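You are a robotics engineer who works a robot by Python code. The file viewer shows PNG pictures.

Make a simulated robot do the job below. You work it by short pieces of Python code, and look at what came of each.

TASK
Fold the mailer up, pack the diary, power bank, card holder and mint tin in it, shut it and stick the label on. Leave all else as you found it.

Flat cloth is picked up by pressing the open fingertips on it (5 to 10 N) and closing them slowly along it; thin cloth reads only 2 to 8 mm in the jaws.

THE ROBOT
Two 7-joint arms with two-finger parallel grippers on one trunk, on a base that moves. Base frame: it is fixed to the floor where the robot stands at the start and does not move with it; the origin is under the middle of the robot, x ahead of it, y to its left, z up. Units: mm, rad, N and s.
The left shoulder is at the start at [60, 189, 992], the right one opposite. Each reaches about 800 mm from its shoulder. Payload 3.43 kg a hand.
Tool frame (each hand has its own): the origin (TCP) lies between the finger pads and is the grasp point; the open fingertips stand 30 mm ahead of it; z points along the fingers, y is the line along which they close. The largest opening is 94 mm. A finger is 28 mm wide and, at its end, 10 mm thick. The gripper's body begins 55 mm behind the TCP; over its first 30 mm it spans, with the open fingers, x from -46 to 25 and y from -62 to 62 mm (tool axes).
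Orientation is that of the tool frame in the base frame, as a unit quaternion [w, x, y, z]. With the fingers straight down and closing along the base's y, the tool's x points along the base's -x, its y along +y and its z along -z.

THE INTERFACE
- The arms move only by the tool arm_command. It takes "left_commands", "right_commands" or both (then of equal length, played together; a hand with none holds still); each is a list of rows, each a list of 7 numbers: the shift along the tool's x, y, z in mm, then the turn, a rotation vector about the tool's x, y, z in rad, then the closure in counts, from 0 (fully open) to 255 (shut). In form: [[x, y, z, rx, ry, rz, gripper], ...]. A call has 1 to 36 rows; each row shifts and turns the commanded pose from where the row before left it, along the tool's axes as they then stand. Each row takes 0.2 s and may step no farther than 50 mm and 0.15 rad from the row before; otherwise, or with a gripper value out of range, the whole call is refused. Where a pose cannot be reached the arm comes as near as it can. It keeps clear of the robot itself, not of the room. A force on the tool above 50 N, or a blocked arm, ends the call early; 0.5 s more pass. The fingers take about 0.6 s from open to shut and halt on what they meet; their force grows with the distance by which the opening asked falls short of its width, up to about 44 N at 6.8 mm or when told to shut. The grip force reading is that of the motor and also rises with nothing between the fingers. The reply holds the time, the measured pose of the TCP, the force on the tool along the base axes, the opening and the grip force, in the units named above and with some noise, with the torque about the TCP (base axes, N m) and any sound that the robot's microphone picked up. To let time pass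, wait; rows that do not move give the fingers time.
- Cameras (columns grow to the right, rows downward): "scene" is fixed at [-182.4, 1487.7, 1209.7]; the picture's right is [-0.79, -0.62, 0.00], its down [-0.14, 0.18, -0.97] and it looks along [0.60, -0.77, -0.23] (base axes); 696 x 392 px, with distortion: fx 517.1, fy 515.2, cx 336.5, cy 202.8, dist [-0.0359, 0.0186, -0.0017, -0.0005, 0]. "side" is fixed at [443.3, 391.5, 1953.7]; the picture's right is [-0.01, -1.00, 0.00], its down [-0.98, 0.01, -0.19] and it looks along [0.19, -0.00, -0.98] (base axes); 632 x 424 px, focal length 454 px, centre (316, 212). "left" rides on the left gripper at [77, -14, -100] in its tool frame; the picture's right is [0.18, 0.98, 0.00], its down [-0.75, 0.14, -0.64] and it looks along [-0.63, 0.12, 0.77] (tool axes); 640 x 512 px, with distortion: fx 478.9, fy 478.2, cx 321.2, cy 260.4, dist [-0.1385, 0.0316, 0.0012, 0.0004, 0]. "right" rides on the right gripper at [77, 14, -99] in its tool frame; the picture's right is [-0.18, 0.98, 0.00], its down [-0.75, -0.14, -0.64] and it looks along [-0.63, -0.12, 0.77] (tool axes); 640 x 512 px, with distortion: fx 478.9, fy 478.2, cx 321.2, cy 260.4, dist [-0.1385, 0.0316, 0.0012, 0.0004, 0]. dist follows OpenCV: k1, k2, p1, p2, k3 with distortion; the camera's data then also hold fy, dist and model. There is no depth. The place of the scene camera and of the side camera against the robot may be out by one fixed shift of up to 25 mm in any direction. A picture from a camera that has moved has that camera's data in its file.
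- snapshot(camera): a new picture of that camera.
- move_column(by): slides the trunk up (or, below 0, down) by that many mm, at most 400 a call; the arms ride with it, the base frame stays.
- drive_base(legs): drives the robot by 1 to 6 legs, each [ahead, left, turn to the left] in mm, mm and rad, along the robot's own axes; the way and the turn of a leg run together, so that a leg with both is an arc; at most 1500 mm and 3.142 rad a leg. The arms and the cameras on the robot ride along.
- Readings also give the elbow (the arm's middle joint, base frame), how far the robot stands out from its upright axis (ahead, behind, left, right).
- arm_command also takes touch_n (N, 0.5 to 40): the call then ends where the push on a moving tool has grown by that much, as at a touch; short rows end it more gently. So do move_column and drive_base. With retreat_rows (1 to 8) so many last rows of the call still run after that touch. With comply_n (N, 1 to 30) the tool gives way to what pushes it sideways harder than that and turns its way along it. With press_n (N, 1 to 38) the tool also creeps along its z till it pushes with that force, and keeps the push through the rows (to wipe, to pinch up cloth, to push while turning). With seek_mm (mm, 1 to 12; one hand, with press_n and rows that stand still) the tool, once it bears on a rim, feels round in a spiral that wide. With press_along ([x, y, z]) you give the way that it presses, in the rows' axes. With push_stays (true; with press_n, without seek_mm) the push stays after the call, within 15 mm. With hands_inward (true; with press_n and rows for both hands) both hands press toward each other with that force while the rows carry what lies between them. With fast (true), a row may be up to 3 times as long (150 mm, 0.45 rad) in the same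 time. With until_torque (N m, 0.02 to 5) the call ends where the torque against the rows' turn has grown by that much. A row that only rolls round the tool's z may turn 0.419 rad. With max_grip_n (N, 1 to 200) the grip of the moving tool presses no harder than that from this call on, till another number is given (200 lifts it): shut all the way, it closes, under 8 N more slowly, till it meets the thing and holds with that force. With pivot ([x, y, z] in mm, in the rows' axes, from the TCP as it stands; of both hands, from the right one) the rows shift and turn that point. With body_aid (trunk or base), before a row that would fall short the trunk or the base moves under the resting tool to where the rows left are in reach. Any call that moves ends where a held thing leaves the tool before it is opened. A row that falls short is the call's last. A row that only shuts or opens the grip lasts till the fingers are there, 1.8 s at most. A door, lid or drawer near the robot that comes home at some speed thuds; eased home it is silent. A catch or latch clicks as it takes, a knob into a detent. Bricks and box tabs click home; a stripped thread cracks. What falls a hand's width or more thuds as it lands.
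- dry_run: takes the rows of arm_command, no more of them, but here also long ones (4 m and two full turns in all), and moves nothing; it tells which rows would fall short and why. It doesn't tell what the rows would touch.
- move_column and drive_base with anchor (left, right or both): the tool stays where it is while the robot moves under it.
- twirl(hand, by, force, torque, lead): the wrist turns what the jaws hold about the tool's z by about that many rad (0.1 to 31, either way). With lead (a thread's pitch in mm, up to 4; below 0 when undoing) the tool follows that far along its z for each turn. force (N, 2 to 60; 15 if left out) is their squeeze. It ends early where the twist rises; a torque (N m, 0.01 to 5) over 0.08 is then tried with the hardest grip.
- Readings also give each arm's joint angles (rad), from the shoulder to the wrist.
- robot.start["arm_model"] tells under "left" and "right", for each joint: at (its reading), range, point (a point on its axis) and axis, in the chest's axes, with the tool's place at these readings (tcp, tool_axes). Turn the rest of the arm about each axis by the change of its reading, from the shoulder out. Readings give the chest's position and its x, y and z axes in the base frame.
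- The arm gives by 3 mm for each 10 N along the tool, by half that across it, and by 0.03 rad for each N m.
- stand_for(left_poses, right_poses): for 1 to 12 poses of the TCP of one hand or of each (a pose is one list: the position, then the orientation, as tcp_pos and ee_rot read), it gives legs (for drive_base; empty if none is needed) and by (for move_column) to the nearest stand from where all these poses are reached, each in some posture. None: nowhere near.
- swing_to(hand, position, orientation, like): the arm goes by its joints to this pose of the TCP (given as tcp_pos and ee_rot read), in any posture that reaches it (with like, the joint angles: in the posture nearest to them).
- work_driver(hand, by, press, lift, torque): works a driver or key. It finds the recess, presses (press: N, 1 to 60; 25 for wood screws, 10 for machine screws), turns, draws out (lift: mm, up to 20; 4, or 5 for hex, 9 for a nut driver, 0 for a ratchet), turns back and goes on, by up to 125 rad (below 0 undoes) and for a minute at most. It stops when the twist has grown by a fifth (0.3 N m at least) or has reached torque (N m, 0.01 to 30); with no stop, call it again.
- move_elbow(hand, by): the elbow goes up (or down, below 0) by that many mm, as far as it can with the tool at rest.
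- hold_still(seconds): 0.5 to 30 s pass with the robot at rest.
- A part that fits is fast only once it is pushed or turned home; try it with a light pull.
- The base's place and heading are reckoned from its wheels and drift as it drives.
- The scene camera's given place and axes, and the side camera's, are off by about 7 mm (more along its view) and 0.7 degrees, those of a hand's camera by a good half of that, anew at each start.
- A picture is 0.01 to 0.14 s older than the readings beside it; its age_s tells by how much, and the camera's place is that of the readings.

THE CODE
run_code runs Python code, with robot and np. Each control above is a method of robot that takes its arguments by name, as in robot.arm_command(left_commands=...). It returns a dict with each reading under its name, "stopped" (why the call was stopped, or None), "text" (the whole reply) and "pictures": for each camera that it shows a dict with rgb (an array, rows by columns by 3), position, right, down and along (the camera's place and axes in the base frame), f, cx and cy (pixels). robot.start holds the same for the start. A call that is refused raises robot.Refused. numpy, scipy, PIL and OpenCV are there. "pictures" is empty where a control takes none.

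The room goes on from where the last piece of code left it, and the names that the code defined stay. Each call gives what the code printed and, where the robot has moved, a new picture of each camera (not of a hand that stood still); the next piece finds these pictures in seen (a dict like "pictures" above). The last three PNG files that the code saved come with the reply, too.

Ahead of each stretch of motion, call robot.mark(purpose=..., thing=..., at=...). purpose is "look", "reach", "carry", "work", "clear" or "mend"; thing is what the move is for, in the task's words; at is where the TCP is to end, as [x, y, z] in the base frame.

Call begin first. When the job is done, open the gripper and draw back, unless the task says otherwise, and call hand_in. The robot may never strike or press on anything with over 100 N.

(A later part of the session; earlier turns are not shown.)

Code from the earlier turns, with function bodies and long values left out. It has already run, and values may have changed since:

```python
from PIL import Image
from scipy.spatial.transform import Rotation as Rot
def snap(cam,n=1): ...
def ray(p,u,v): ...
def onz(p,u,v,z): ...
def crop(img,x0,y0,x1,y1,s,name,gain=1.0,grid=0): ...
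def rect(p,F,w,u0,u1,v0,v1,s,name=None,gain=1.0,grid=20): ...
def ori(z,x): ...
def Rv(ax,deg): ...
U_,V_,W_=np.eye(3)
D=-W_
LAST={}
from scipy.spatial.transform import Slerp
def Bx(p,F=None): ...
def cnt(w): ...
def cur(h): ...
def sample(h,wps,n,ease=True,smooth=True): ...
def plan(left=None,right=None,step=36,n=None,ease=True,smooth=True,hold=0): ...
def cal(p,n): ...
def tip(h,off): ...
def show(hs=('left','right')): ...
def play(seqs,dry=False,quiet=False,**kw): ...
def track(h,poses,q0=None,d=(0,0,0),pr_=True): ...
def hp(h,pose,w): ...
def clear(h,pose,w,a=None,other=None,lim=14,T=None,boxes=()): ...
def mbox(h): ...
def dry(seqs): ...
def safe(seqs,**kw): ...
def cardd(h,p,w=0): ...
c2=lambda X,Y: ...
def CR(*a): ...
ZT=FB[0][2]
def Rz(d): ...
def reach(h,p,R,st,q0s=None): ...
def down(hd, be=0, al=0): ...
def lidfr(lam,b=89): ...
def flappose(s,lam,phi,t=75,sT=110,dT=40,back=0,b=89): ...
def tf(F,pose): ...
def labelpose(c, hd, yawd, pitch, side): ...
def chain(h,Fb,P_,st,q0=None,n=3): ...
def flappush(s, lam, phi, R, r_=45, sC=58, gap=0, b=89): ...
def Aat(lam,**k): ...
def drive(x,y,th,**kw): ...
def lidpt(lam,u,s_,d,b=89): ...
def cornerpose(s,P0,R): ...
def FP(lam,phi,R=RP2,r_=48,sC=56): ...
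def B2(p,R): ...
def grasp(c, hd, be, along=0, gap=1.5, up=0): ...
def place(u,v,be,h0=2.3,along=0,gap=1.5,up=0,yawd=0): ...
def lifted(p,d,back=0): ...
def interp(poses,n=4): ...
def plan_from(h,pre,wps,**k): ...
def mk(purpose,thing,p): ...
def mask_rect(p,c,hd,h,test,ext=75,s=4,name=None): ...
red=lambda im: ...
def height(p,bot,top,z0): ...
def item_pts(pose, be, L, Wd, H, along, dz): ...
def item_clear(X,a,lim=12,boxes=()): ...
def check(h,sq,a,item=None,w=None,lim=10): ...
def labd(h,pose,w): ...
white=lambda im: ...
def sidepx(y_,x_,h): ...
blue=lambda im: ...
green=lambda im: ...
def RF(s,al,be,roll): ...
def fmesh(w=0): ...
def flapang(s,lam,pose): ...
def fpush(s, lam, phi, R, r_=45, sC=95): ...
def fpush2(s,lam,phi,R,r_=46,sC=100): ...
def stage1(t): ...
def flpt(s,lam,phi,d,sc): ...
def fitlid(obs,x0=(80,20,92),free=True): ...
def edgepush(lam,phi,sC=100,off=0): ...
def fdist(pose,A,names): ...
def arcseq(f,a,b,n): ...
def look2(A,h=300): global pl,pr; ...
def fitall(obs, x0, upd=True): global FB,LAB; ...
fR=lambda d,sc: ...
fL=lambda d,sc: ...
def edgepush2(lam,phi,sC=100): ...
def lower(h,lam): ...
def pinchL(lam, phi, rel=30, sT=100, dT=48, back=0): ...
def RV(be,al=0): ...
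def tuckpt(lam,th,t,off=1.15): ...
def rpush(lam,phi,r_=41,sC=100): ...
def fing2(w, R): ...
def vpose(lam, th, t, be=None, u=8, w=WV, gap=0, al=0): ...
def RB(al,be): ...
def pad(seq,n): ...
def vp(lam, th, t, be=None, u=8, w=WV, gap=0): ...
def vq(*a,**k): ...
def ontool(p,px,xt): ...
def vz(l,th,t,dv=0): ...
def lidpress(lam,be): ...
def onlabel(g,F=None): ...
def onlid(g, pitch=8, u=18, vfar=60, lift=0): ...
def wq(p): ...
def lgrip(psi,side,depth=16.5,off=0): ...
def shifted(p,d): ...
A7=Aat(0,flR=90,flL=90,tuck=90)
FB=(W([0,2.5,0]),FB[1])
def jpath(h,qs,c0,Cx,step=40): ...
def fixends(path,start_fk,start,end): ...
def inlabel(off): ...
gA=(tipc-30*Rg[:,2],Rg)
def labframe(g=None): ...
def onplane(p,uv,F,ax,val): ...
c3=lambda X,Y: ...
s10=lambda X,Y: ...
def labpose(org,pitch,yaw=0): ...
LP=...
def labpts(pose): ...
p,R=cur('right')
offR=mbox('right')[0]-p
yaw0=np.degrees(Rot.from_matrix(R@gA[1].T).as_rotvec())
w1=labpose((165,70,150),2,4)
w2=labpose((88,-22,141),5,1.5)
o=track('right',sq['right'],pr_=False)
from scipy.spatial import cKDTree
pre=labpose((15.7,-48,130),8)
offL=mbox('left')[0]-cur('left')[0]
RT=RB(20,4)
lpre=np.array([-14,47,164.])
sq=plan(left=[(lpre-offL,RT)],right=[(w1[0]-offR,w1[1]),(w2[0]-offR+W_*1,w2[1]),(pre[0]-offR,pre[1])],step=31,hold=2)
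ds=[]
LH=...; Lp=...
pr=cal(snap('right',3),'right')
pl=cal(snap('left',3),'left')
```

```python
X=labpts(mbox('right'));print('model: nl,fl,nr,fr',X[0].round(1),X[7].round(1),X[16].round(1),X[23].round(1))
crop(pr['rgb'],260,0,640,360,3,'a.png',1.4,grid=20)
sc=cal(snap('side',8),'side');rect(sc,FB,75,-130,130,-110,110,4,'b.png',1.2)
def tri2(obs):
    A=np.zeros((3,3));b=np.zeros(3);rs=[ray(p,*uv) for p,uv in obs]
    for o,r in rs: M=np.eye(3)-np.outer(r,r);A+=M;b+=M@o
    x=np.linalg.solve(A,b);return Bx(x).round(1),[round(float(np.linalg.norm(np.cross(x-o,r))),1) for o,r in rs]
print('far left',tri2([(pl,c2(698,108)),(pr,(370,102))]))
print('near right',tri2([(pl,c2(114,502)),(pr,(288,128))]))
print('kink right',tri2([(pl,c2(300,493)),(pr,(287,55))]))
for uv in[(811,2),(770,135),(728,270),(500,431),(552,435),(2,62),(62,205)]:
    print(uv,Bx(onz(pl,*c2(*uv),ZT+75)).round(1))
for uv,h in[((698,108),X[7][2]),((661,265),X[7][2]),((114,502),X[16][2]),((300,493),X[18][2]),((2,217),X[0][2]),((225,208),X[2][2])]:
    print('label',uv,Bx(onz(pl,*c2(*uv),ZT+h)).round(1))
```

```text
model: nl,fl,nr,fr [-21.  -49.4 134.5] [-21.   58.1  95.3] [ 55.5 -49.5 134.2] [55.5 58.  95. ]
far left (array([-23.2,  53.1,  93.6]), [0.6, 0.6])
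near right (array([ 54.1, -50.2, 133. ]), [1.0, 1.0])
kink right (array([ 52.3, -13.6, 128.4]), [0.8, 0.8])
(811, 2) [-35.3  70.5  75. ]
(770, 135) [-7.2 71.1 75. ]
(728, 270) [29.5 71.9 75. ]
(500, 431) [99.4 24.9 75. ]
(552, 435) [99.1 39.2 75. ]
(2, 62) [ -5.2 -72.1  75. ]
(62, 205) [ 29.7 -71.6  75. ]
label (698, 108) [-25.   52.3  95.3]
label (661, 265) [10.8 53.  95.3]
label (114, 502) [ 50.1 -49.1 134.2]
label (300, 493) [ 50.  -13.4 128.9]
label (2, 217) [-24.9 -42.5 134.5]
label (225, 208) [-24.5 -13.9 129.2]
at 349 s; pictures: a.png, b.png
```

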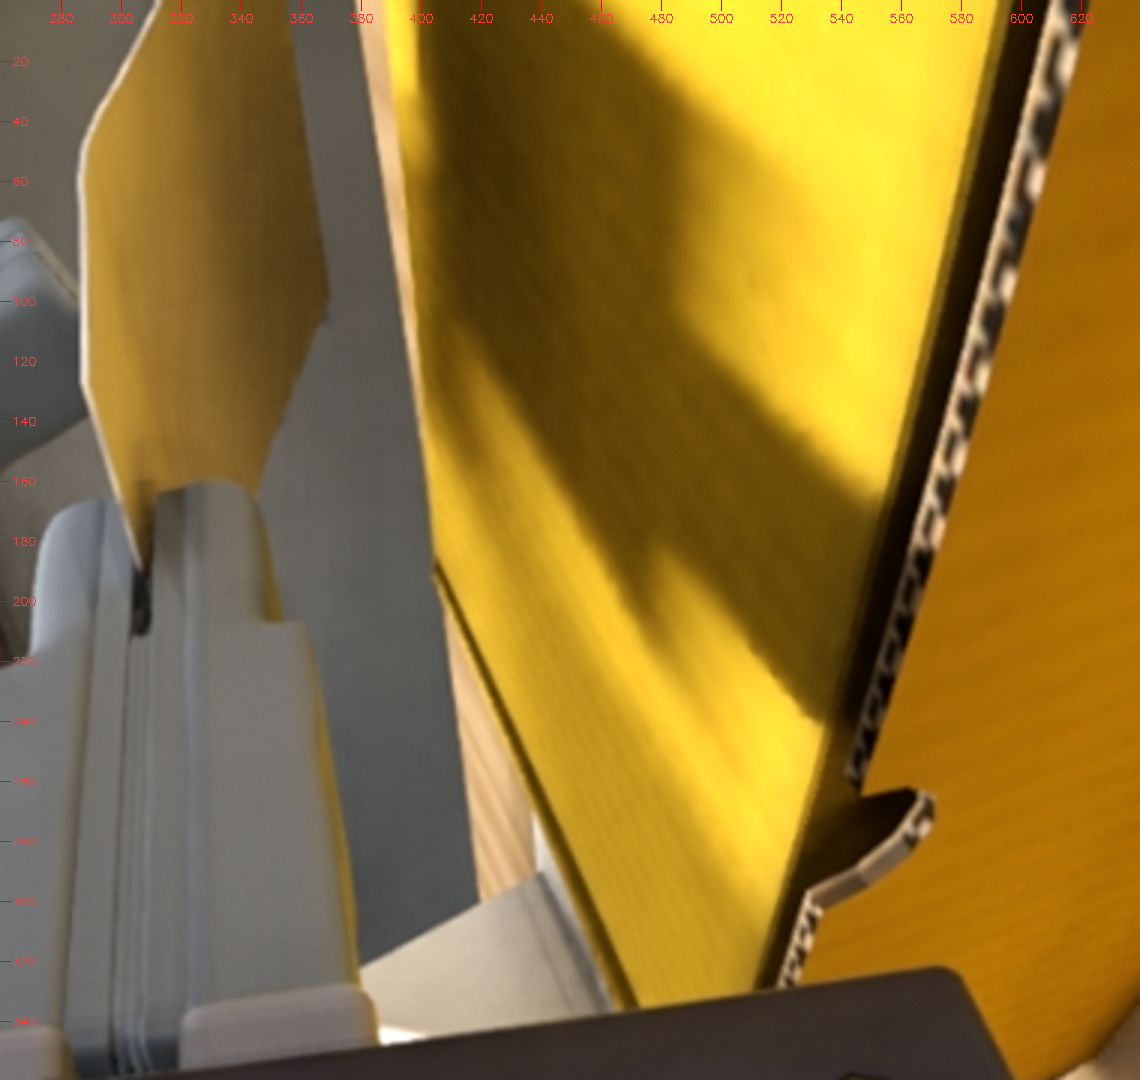

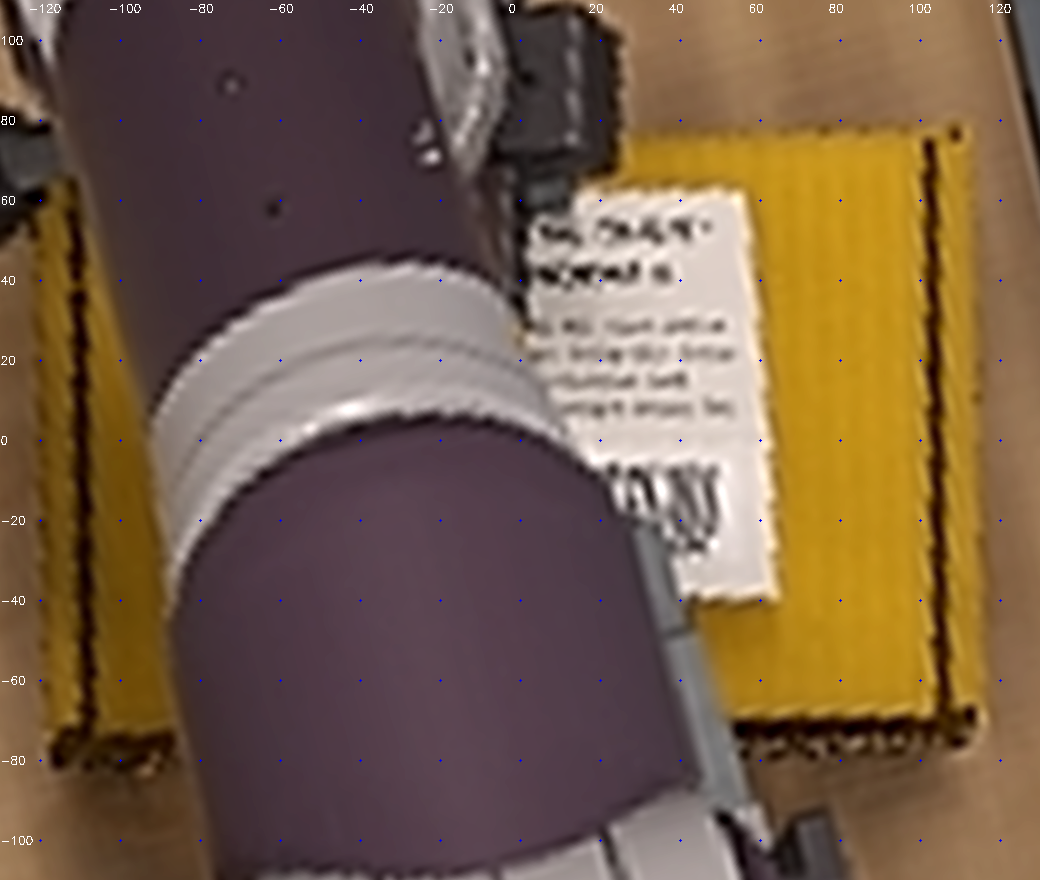

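```python
for uv in[(594,0),(550,165),(512,328)]:
    print('lid front edge',onplane(pr,uv,FB,1,-71),onplane(pr,uv,FB,2,75))
for uv in[(388,0),(403,188)]: print('lid far edge',onplane(pr,uv,FB,1,73))
def RW(psi,pitch): return Rz(psi)@Rv(-U_,pitch)@ori(V_,U_)
def wipose(u,v,R,lift=0):  # lower finger's front edge on the lid
    y=1 if R[2,1]<0 else -1
    return np.array([u,v,75.5+lift])-R@np.array([0,y*9.2,29]),R
def tackpose(u,v,R,lift=0): return np.array([u,v,75.5+lift])-R@np.array([12.5,0,29.5]),R
def mind(a,b):
    A=hp(*a);B=hp(*b);return min((round(cKDTree(Y).query(X)[0].min()),k,n) for k,X in A.items() for n,Y in B.items())
for al,be in[(20,4),(24,2),(26,0)]:
  Lt=tackpose(-7,45,RB(al,be));print('left',al,be,track('left',[Lt],pr_=False),Lt[0].round())
  for psi,pit in[(15,22),(15,30),(22,24),(8,24)]:
    out=[]
    for u,v in[(0,18),(0,-58),(36,54),(36,-58)]:
        P_=wipose(u,v,RW(psi,pit));q,e=track('right',[P_],pr_=False)[0]
        out.append((mind(('right',P_,0),('left',Lt,0)),round(e),[c for c in clear('right',P_,0,A7,lim=8) if not c.startswith('f')]))
    print('  ',psi,pit,out)
```

```text
lid front edge [ 82.1 -71.   73.5] [ 83.3 -72.9  75. ]
lid front edge [ 40.5 -71.   74.5] [ 41.3 -71.7  75. ]
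lid front edge [-50.2 -71.   71. ] [-38.1 -76.   75. ]
lid far edge [17.7 73.  75.3]
lid far edge [-113.9   73.    75.4]
left 20 4 [(array([-0.08720472,  0.96013703,  0.35252744,  1.11664086, -2.62409872,
       -0.77816116,  0.99326206]), np.float64(8.25011588831205e-05))] [ -5.  43. 107.]
   15 22 [((5, 'f-', 'f-'), 0, ['body/f 1', 'body/lid 3', 'body/tuck 2']), ((75, 'f-', 'f-'), 0, []), ((3, 'f+', 'f+'), 0, ['body/lid 1']), ((82, 'f-', 'f-'), 0, [])]
   15 30 [((5, 'f-', 'f-'), 0, []), ((73, 'f-', 'f-'), 0, []), ((4, 'f+', 'f+'), 0, []), ((80, 'f-', 'f-'), 0, [])]
   22 24 [((5, 'f-', 'f-'), 0, ['body/f 1', 'body/lid 0', 'body/tuck 2']), ((73, 'f-', 'f-'), 0, []), ((4, 'f+', 'f+'), 0, ['body/lid 0']), ((81, 'f-', 'f-'), 0, [])]
   8 24 [((5, 'f-', 'f-'), 0, ['body/f 1', 'body/lid 0', 'body/tuck 0']), ((76, 'f-', 'body'), 0, []), ((4, 'f+', 'f+'), 0, ['body/lid 0']), ((80, 'f-', 'f-'), 0, [])]
left 24 2 [(array([-0.05991983,  1.01738519,  0.31939412,  1.06038563, -2.5907959 ,
       -0.88078322,  0.970628  ]), np.float64(0.00016763655939441258))] [ -8.  44. 108.]
   15 22 [((6, 'f-', 'f-'), 0, ['body/f 1', 'body/lid 3', 'body/tuck 2']), ((76, 'f-', 'f-'), 0, []), ((5, 'f+', 'f+'), 0, ['body/lid 1']), ((84, 'f-', 'f-'), 0, [])]
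   15 30 [((5, 'f-', 'f-'), 0, []), ((74, 'f-', 'f-'), 0, []), ((5, 'f+', 'f+'), 0, []), ((82, 'f-', 'f-'), 0, [])]
   22 24 [((6, 'f-', 'f-'), 0, ['body/f 1', 'body/lid 0', 'body/tuck 2']), ((74, 'f-', 'f-'), 0, []), ((5, 'f+', 'f+'), 0, ['body/lid 0']), ((83, 'f-', 'f-'), 0, [])]
   8 24 [((6, 'f-', 'f-'), 0, ['body/f 1', 'body/lid 0', 'body/tuck 0']), ((77, 'f-', 'f-'), 0, []), ((5, 'f+', 'f+'), 0, ['body/lid 0']), ((82, 'f-', 'f-'), 0, [])]
left 26 0 [(array([-0.04854745,  1.06602014,  0.28673819,  1.01441348, -2.59166064,
       -0.95616543,  0.98806359]), np.float64(0.00029523815449072834))] [ -9.  45. 107.]
   15 22 [((6, 'f-', 'f-'), 0, ['body/f 1', 'body/lid 3', 'body/tuck 2']), ((77, 'f-', 'f-'), 0, []), ((5, 'f+', 'f+'), 0, ['body/lid 1']), ((85, 'f-', 'f-'), 0, [])]
   15 30 [((5, 'f-', 'f-'), 0, []), ((75, 'f-', 'f-'), 0, []), ((6, 'f+', 'f+'), 0, []), ((83, 'f-', 'f-'), 0, [])]
   22 24 [((6, 'f-', 'f-'), 0, ['body/f 1', 'body/lid 0', 'body/tuck 2']), ((76, 'f-', 'f-'), 0, []), ((6, 'f+', 'f+'), 0, ['body/lid 0']), ((85, 'f-', 'f-'), 0, [])]
   8 24 [((7, 'f-', 'f-'), 0, ['body/f 1', 'body/lid 0', 'body/tuck 0']), ((78, 'f-', 'f-'), 0, []), ((6, 'f+', 'f+'), 0, ['body/lid 0']), ((83, 'f-', 'f-'), 0, [])]
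at 349 s; pictures: none, as the robot has not moved
```

```python
def mind2(a,b):
    A=hp(*a);B=hp(*b);L=[(round(cKDTree(Y).query(X)[0].min()),k,n) for k,X in A.items() for n,Y in B.items()]
    return min(l for l in L if l[1][0]=='f' and l[2][0]=='f')[0],min(l for l in L if not(l[1][0]=='f' and l[2][0]=='f'))
for al,be in[(20,4),(26,0),(30,-4)]:
  Lt=tackpose(-10,46,RB(al,be));print('left',al,be,[(q.round(2),round(e,1)) for q,e in track('left',[Lt],pr_=False)],Lt[0].round(),'card',cardd('left',Lt))
  for psi,pit in[(15,34),(22,34),(30,34),(22,40)]:
    out=[]
    for u,v in[(0,12),(0,-58),(37,53),(37,-58)]:
        P_=wipose(u,v,RW(psi,pit));q,e=track('right',[P_],pr_=False)[0]
        out.append((mind2(('right',P_,0),('left',Lt,0)) if v>0 else q.round(1).tolist(),round(e),round(hp('right',P_,0)['body'][:,2].min()-75)))
    print('  ',psi,pit,out)
```

```text
left 20 4 [(array([-0.08,  0.97,  0.35,  1.11, -2.63, -0.78,  0.99]), np.float64(0.0))] [ -8.  44. 107.] card 245
   15 34 [((9, (21, 'body', 'body')), 0, 16), ([-1.0, 0.8, 0.6, 1.6, 1.0, -0.9, -1.7], 0, 16), ((7, (11, 'body', 'body')), 0, 16), ([-0.9, 0.8, 0.7, 1.7, 0.9, -1.0, -1.6], 0, 16)]
   22 34 [((8, (22, 'body', 'body')), 0, 16), ([-0.9, 0.8, 0.7, 1.6, 0.8, -0.9, -1.6], 0, 16), ((7, (16, 'body', 'body')), 0, 16), ([-0.9, 0.7, 0.7, 1.7, 0.7, -1.0, -1.6], 0, 16)]
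   30 34 [((7, (24, 'body', 'body')), 0, 16), ([-0.9, 0.8, 0.7, 1.7, 0.6, -1.0, -1.6], 0, 16), ((6, (21, 'body', 'body')), 0, 16), ([-0.8, 0.7, 0.7, 1.8, 0.5, -1.0, -1.5], 0, 16)]
   22 40 [((8, (13, 'body', 'body')), 0, 26), ([-0.9, 0.8, 0.6, 1.6, 0.9, -0.8, -1.7], 0, 26), ((7, (8, 'body', 'body')), 0, 26), ([-0.8, 0.7, 0.7, 1.7, 0.7, -0.8, -1.6], 0, 26)]
left 26 0 [(array([-0.04,  1.07,  0.28,  1.01, -2.6 , -0.96,  0.99]), np.float64(0.0))] [-12.  46. 107.] card 229
   15 34 [((9, (29, 'body', 'body')), 0, 16), ([-1.0, 0.8, 0.6, 1.6, 1.0, -0.9, -1.7], 0, 16), ((9, (24, 'body', 'body')), 0, 16), ([-0.9, 0.8, 0.7, 1.7, 0.9, -1.0, -1.6], 0, 16)]
   22 34 [((9, (32, 'body', 'body')), 0, 16), ([-0.9, 0.8, 0.7, 1.6, 0.8, -0.9, -1.6], 0, 16), ((7, (29, 'body', 'body')), 0, 16), ([-0.9, 0.7, 0.7, 1.7, 0.7, -1.0, -1.6], 0, 16)]
   30 34 [((8, (34, 'body', 'body')), 0, 16), ([-0.9, 0.8, 0.7, 1.7, 0.6, -1.0, -1.6], 0, 16), ((7, (34, 'body', 'body')), 0, 16), ([-0.8, 0.7, 0.7, 1.8, 0.5, -1.0, -1.5], 0, 16)]
   22 40 [((8, (22, 'body', 'body')), 0, 26), ([-0.9, 0.8, 0.6, 1.6, 0.9, -0.8, -1.7], 0, 26), ((7, (20, 'body', 'body')), 0, 26), ([-0.8, 0.7, 0.7, 1.7, 0.7, -0.8, -1.6], 0, 26)]
left 30 -4 [(array([-0.02,  1.18,  0.21,  0.9 , -2.59, -1.12,  1.03]), np.float64(0.0))] [-14.  48. 107.] card 218
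   15 34 [((11, (37, 'body', 'body')), 0, 16), ([-1.0, 0.8, 0.6, 1.6, 1.0, -0.9, -1.7], 0, 16), ((9, (34, 'body', 'body')), 0, 16), ([-0.9, 0.8, 0.7, 1.7, 0.9, -1.0, -1.6], 0, 16)]
   22 34 [((10, (40, 'body', 'body')), 0, 16), ([-0.9, 0.8, 0.7, 1.6, 0.8, -0.9, -1.6], 0, 16), ((7, (39, 'body', 'body')), 0, 16), ([-0.9, 0.7, 0.7, 1.7, 0.7, -1.0, -1.6], 0, 16)]
   30 34 [((9, (43, 'body', 'body')), 0, 16), ([-0.9, 0.8, 0.7, 1.7, 0.6, -1.0, -1.6], 0, 16), ((7, (44, 'body', 'body')), 0, 16), ([-0.8, 0.7, 0.7, 1.8, 0.5, -1.0, -1.5], 0, 16)]
   22 40 [((9, (30, 'body', 'body')), 0, 26), ([-0.9, 0.8, 0.6, 1.6, 0.9, -0.8, -1.7], 0, 26), ((7, (30, 'body', 'body')), 0, 26), ([-0.8, 0.7, 0.7, 1.7, 0.7, -0.8, -1.6], 0, 26)]
at 349 s; pictures: none, as the robot has not moved
```

```python
p,R=cur('right');offR=mbox('right')[0]-p;offL=mbox('left')[0]-cur('left')[0]
print('origin now',Bx(labframe()[0]).round(1))
RT=RB(28,0);Lt=tackpose(-10,44,RT,lift=14)
dR=[(-.4,.6,-3),(-1,1.7,-9),(-1.5,2.5,-15.5),(-1.5,2.3,-20),(-1.5,0,-25),(-1.5,-2.4,-30.5),(-1.5,-4.3,-35),(-1.5,-5.2,-37.5)]
sR=[(p+np.array(d),R,255) for d in dR];sL=sample('left',[(Lt[0]-offL,RT)],len(sR))
sR+=[sR[-1]]*2;sL+=[sL[-1]]*2
for (pL,RL_,_),(p_,R_,g) in zip(sL,sR):
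    LH=np.vstack(list(hp('left',(pL+offL,RL_),0).values()));X=labpts((p_+offR,R_));X[:,2]=np.maximum(X[:,2],75)
    print(round(LH[:,2].min()),round(cKDTree(LH).query(X)[0].min()),clear('right',(p_+offR,R_),0,A7,lim=6))
mk('carry','label',sR[-1][0]+offR)
r=safe({'left':sL,'right':sR})
pr=cal(snap('right',3),'right');pl=cal(snap('left',3),'left')
Image.fromarray(pl['rgb']).resize((1280,1024),Image.BICUBIC).save('c.png');crop(pr['rgb'],200,0,580,360,3,'a.png',1.4,grid=20)
```

```text
origin now [ 16.  -50.5 134.5]
127 21 []
122 22 []
116 21 []
109 19 []
102 19 []
95 20 []
91 19 []
88 18 []
88 18 []
88 18 []
None | time: 351.4
left tcp [-12.2  45.2 121.6] off [ 2.1 -3.1  0.4] [ 0.2  0.6 -0.2] Fm [-0.5 -0.1  0.4] T [0.01 0.01 0.02] w 0.4 g 33.8
right tcp [ 19.6 -69.8  97.1] off [-0.9 -7.  -0.3] [-0.2  0.2 -0. ] Fm [ 0.3 -0.3  0.2] T [-0.   -0.02  0.03] w 0.5 g 18.1
at 351 s; pictures: scene, right, left, side, c.png, a.png
```

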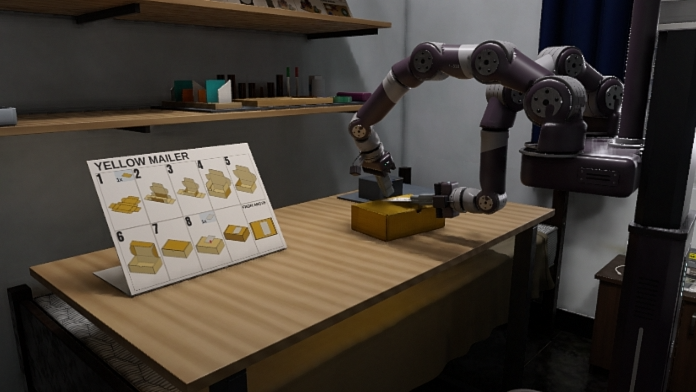

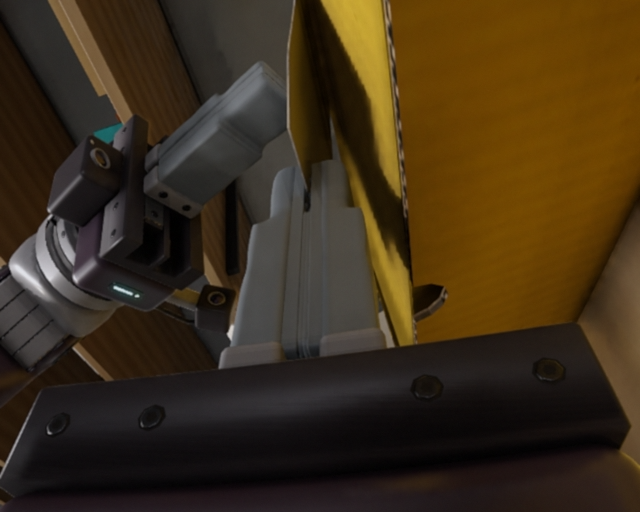

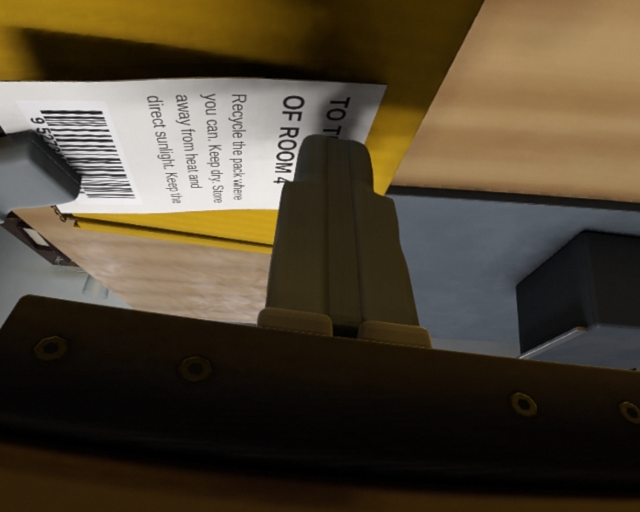

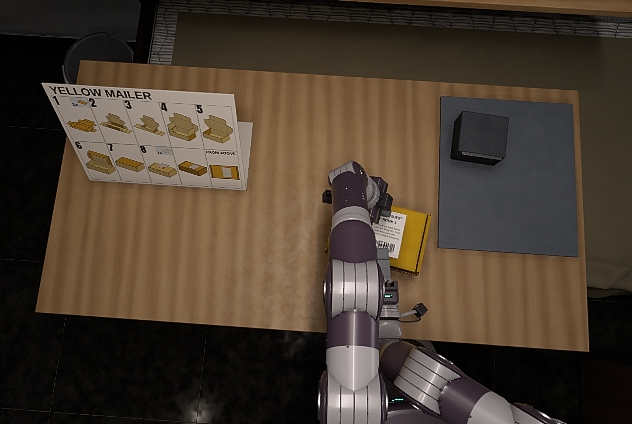

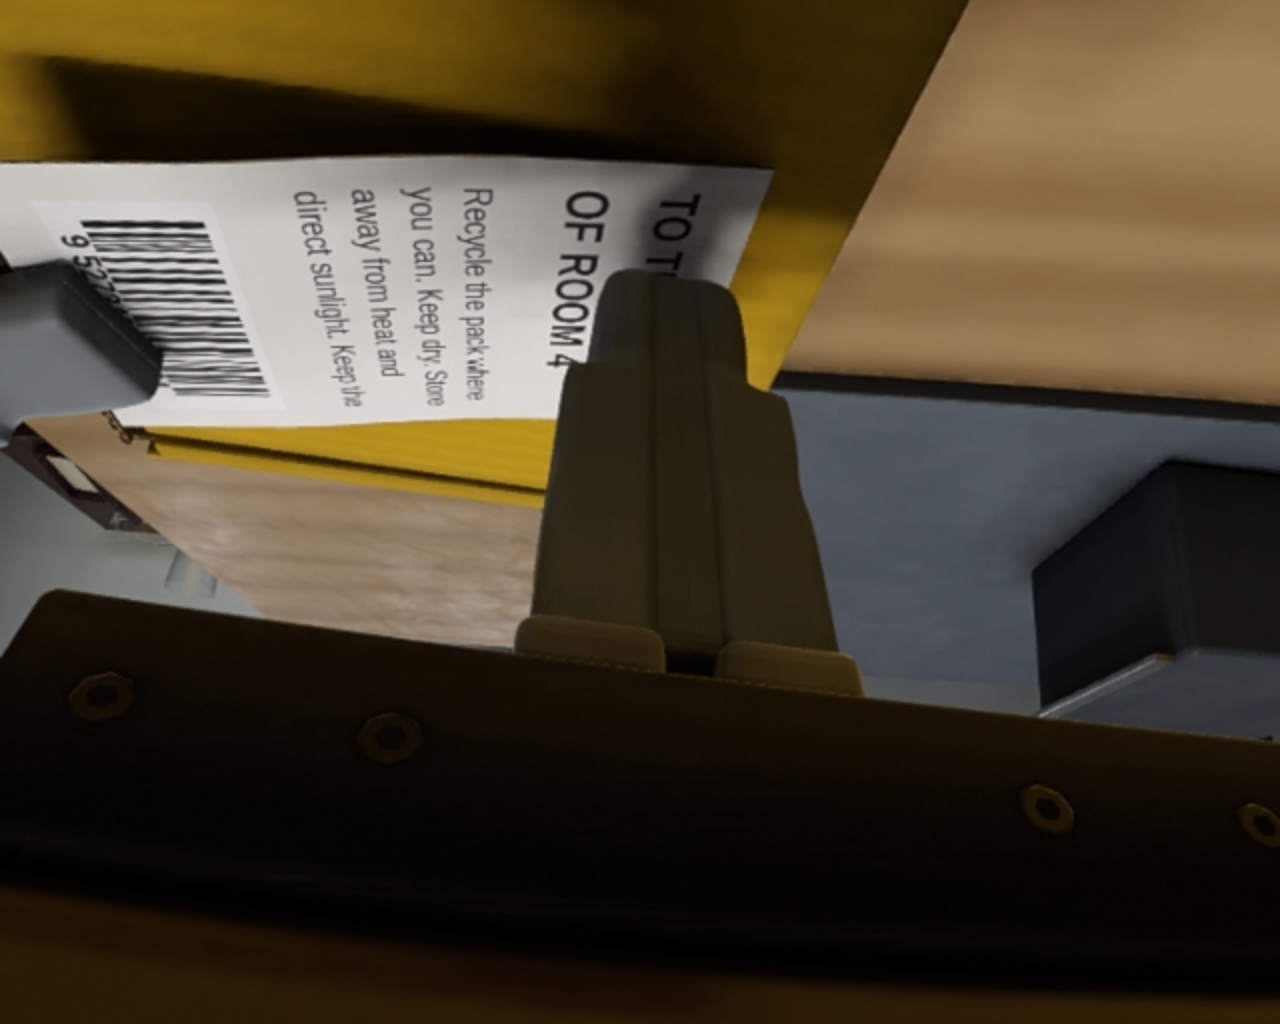

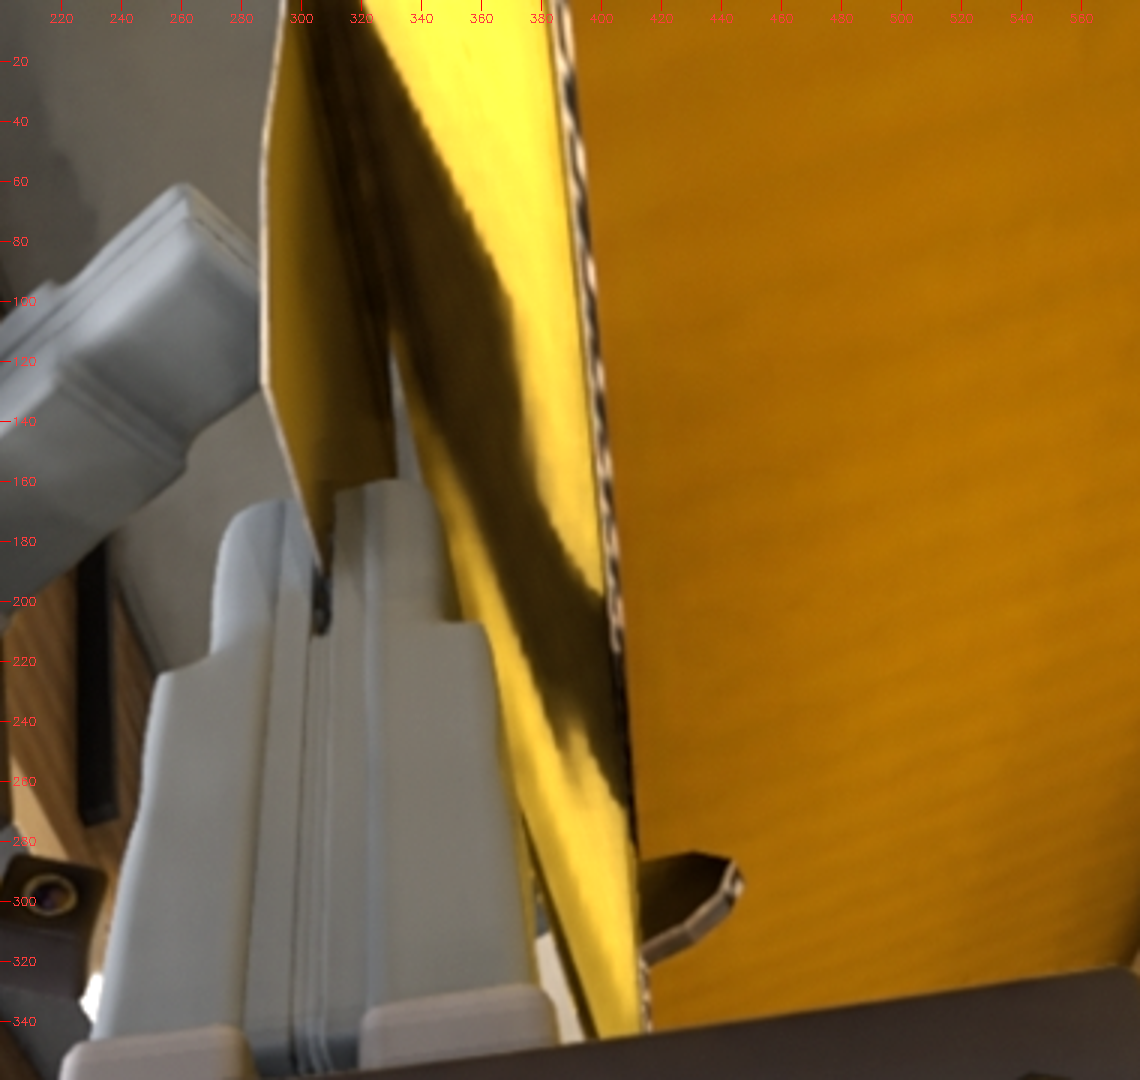

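```python
for n,uv in[('lab far left',(774,170)),('lab far edge',(729,287)),('lab left edge',(600,160)),('lab right',(553,419)),('lid far',(968,2)),('lid far',(850,225)),('lid far',(772,385)),('lid right',(170,430)),('lid right',(543,490))]:
    print(n,Bx(onz(pl,*c2(*uv),ZT+75)).round(1))
print(tip('left',[12.5,10,29.5]).round(1),tip('left',[12.5,-10,29.5]).round(1))
sc=cal(snap('side',8),'side');rect(sc,FB,75,-130,130,-110,110,4,'b.png',1.2)
```

```text
lab far left [-23.9  56.   75. ]
lab far edge [ 4.9 56.4 75. ]
lab left edge [-19.5  31.2  75. ]
lab right [60.9 30.6 75. ]
lid far [-57.2  70.2  75. ]
lid far [-15.6  70.5  75. ]
lid far [33.2 72.2 75. ]
lid right [ 95.  -63.4  75. ]
lid right [99.3 31.  75. ]
[-9.7 55.3 89.7] [-9.8 35.3 89.6]
at 351 s; pictures: b.png
```

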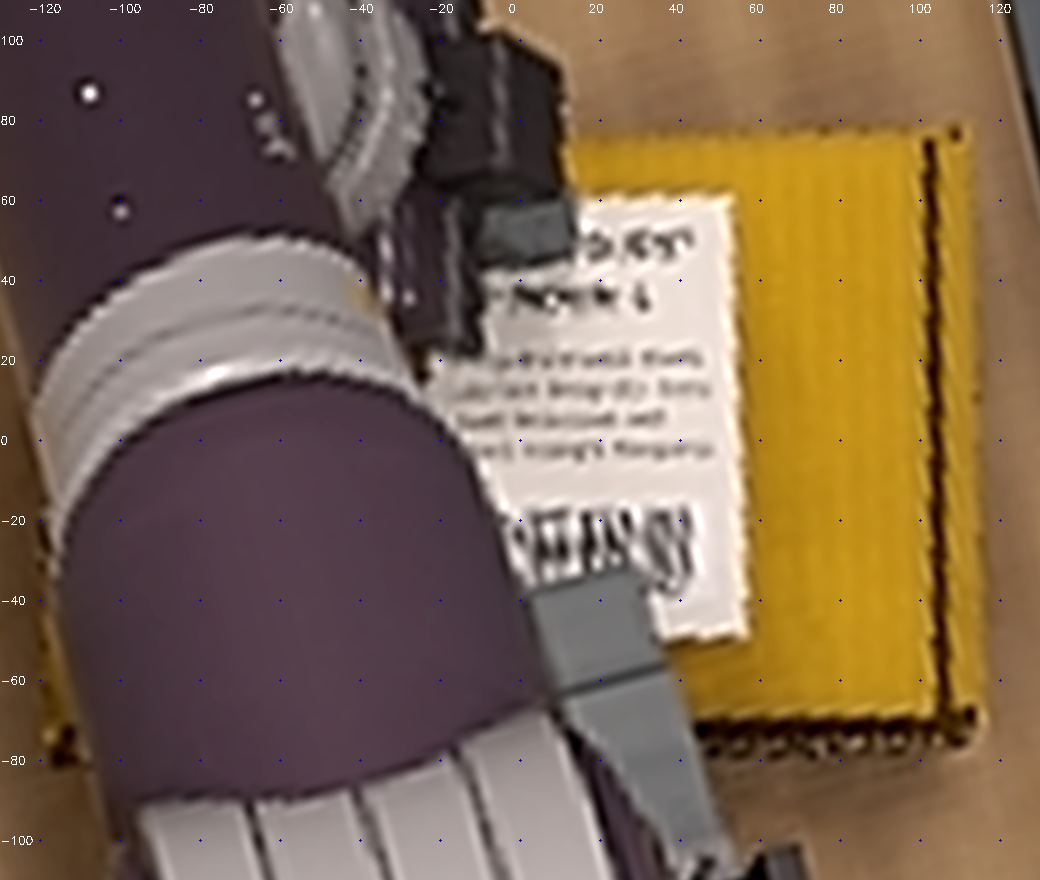

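```python
p,R=cur('left');offL=mbox('left')[0]-p
mk('work','label',p+offL+np.array([0,-1,-15]))
s=[(p+np.array([0,-min(1,h/10),-h]),R,255) for h in(4,8,11,13,14.5,16,17.5,19)]
r=safe({'left':s},touch_n=2.5)
print(tip('left',[12.5,0,29.5]).round(1))
p,R=cur('left')
if r['stopped']:
    r=play({'left':[(p,R,255)]*5},press_n=10,press_along=[float(x) for x in R.T@D],push_stays=True)
    print(tip('left',[12.5,0,29.5]).round(1));show(['right'])
pr=cal(snap('right',3),'right');pl=cal(snap('left',3),'left')
Image.fromarray(pl['rgb']).resize((1280,1024),Image.BICUBIC).save('c.png');crop(pr['rgb'],200,0,580,360,3,'a.png',1.4,grid=20)
```

```text
stopped in row 6 (left hand): the force on the tool changed by as much as was asked; the commanded pose now lies on the row's line, as far along as the tool got | time: 353.1
left tcp [-12.8  44.3 107.8] off [0. 0. 0.] [0. 0. 0.] F [-0.1  0.4  0.2] T [-0.   -0.02  0.02] w 0.4 g 33.9
[-10.4  44.6  75.9]
None | time: 354.2
left tcp [-11.3  45.5 109. ] off [0. 0. 0.] [0. 0. 0.] Fm [ 1.1 -1.8  9.2] T [-0.08 -0.08 -0.02] w 0.4 g 34.0
[-8.6 45.6 77.1]
right tcp [ 19.7 -69.5  97.1] off [-0.9 -6.8 -0.3] [-0.3  0.1 -0. ] Fm [-1.1  2.  -0.8] T [-0.07 -0.04  0.01] w 0.5 g 17.9
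at 354 s; pictures: scene, left, side, c.png, a.png
```

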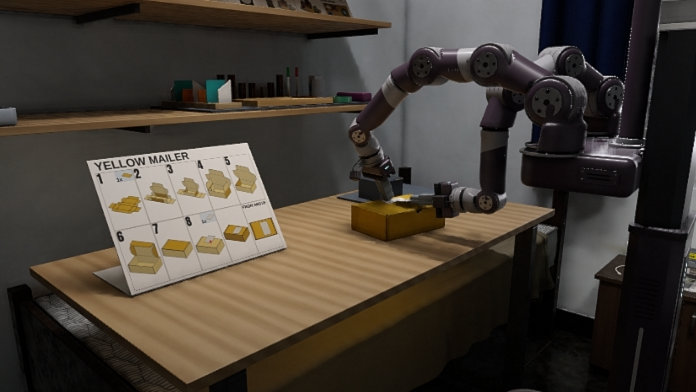

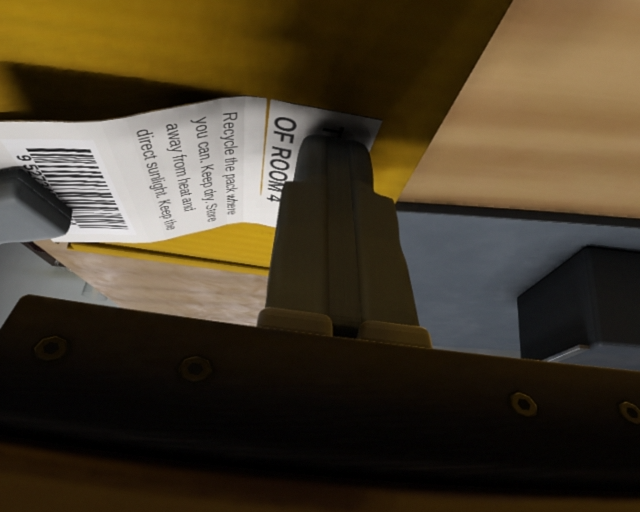

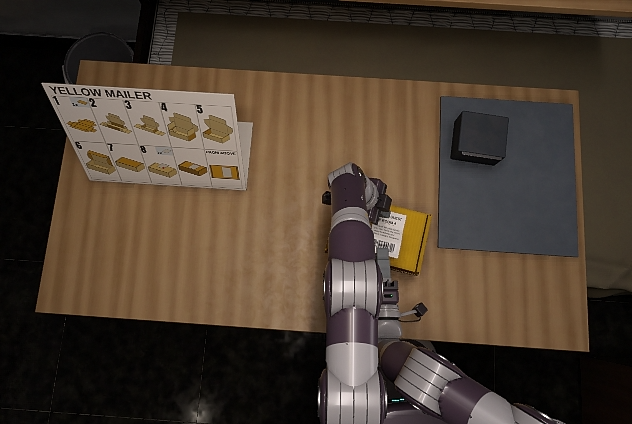

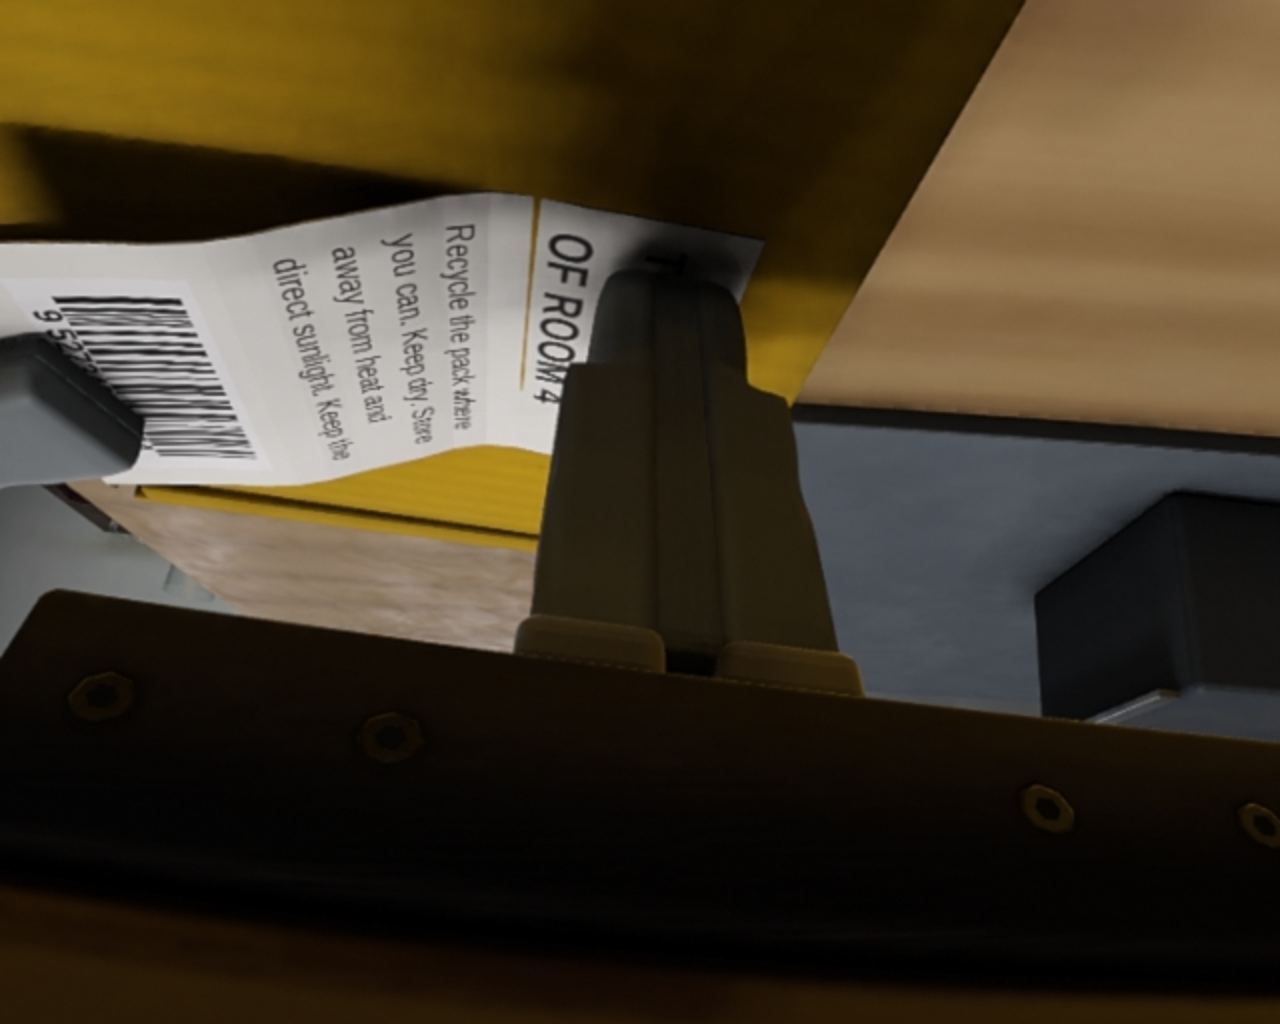

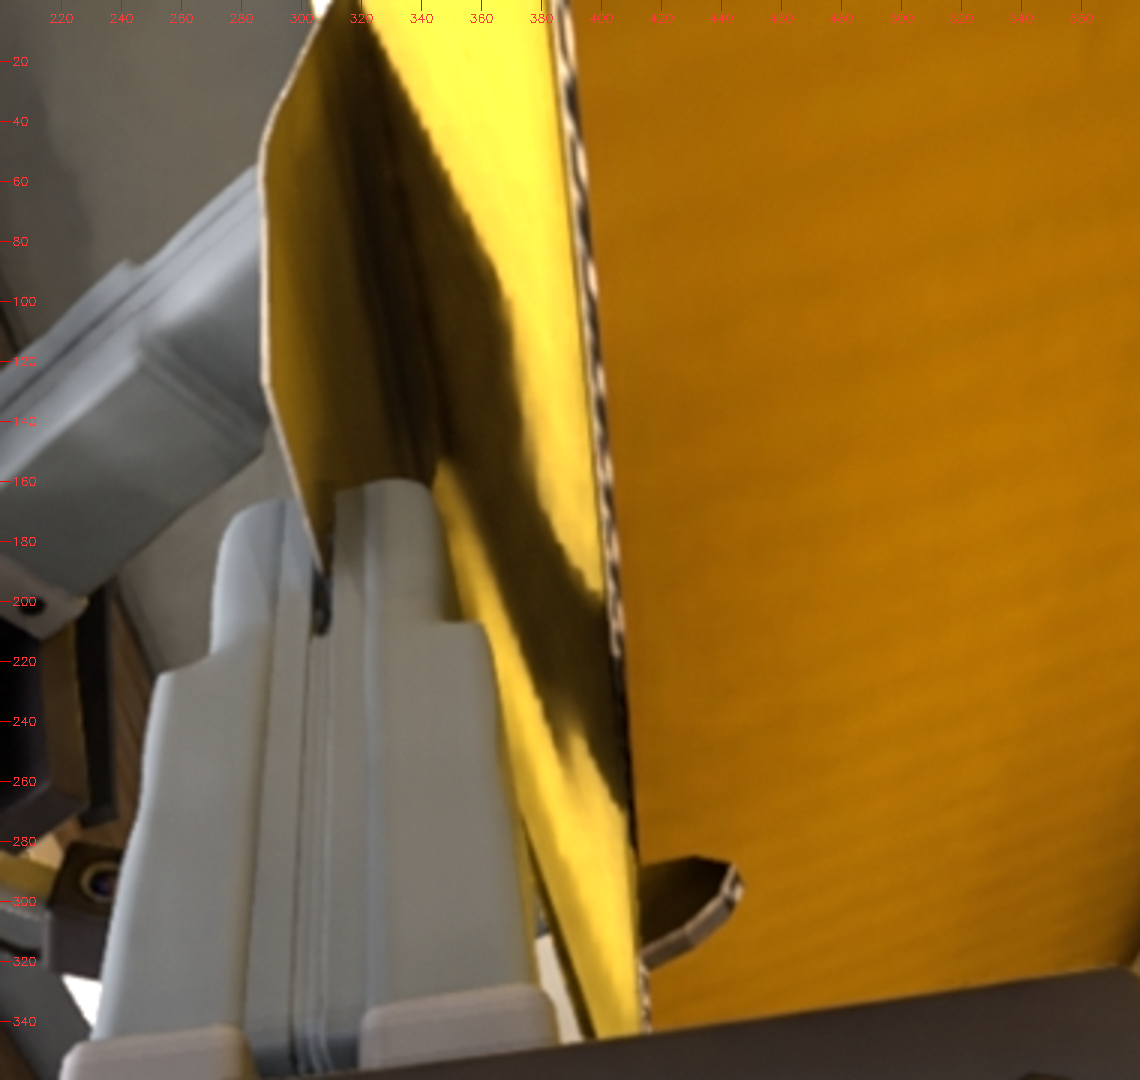

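```python
p,R=cur('right');offR=mbox('right')[0]-p;z=R[:,2];g=cnt(7.5)
tp=p+30*z
pre_=[(p+np.array([0,.7,1.5]),R,255),(p+np.array([0,.7,3]),R,g),(p+np.array([0,.7,3]),R,g),(p+W_*3-z*5,R,g),(p+W_*3-z*14,R,g),(p+W_*3.5-z*25,R,g)]
R1=Rot.from_matrix([R,RW(16,35)]);sl=Slerp([0,1],R1)
for f,d,h in[(.2,33,8),(.42,36,15),(.58,36,20)]:
    Rk=sl(f).as_matrix();pre_.append((tp-z*d+W_*h-30*Rk[:,2],Rk,g))
pre_+=[pre_[-1]]*2
for p_,R_,g_ in pre_:
    w=94*(1-g_/255);print((p_+offR+30*R_[:,2]).round(1),clear('right',(p_+offR,R_),w,A7,('left',mbox('left'),0),lim=5))
mk('clear','label',pre_[-1][0]+offR)
r=safe({'right':pre_});show(['left'])
pr=cal(snap('right',3),'right');pl=cal(snap('left',3),'left')
Image.fromarray(pl['rgb']).resize((1280,1024),Image.BICUBIC).save('c.png');crop(pr['rgb'],200,0,580,360,3,'a.png',1.4,grid=20)
```

```text
[ 11.9 -40.2  94.6] []
[ 11.9 -40.2  96.1] ['f+/lid 4']
[ 11.9 -40.2  96.1] ['f+/lid 4']
[ 13.2 -45.6  96.8] []
[ 15.5 -54.2  98. ] []
[ 18.4 -64.8 100. ] []
[ 20.5 -72.4 105.5] []
[ 21.2 -75.3 112.9] []
[ 21.2 -75.3 117.9] []
[ 21.2 -75.3 117.9] []
[ 21.2 -75.3 117.9] []
None | time: 356.7
right tcp [  29.9 -102.7  130.4] off [ 0.4 -7.7  0.2] [-0.5  0.1  0.1] Fm [-0.1 -0.3 -0.2] T [0.   0.03 0.  ] w 6.7 g 0.1
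left tcp [-11.4  45.4 108.5] off [-0.1 -0.  -0.5] [-0.   0.2 -0. ] Fm [ 1.2 -1.4  9.4] T [-0.06 -0.05  0.02] w 0.4 g 33.9
at 357 s; pictures: scene, right, side, c.png, a.png
```

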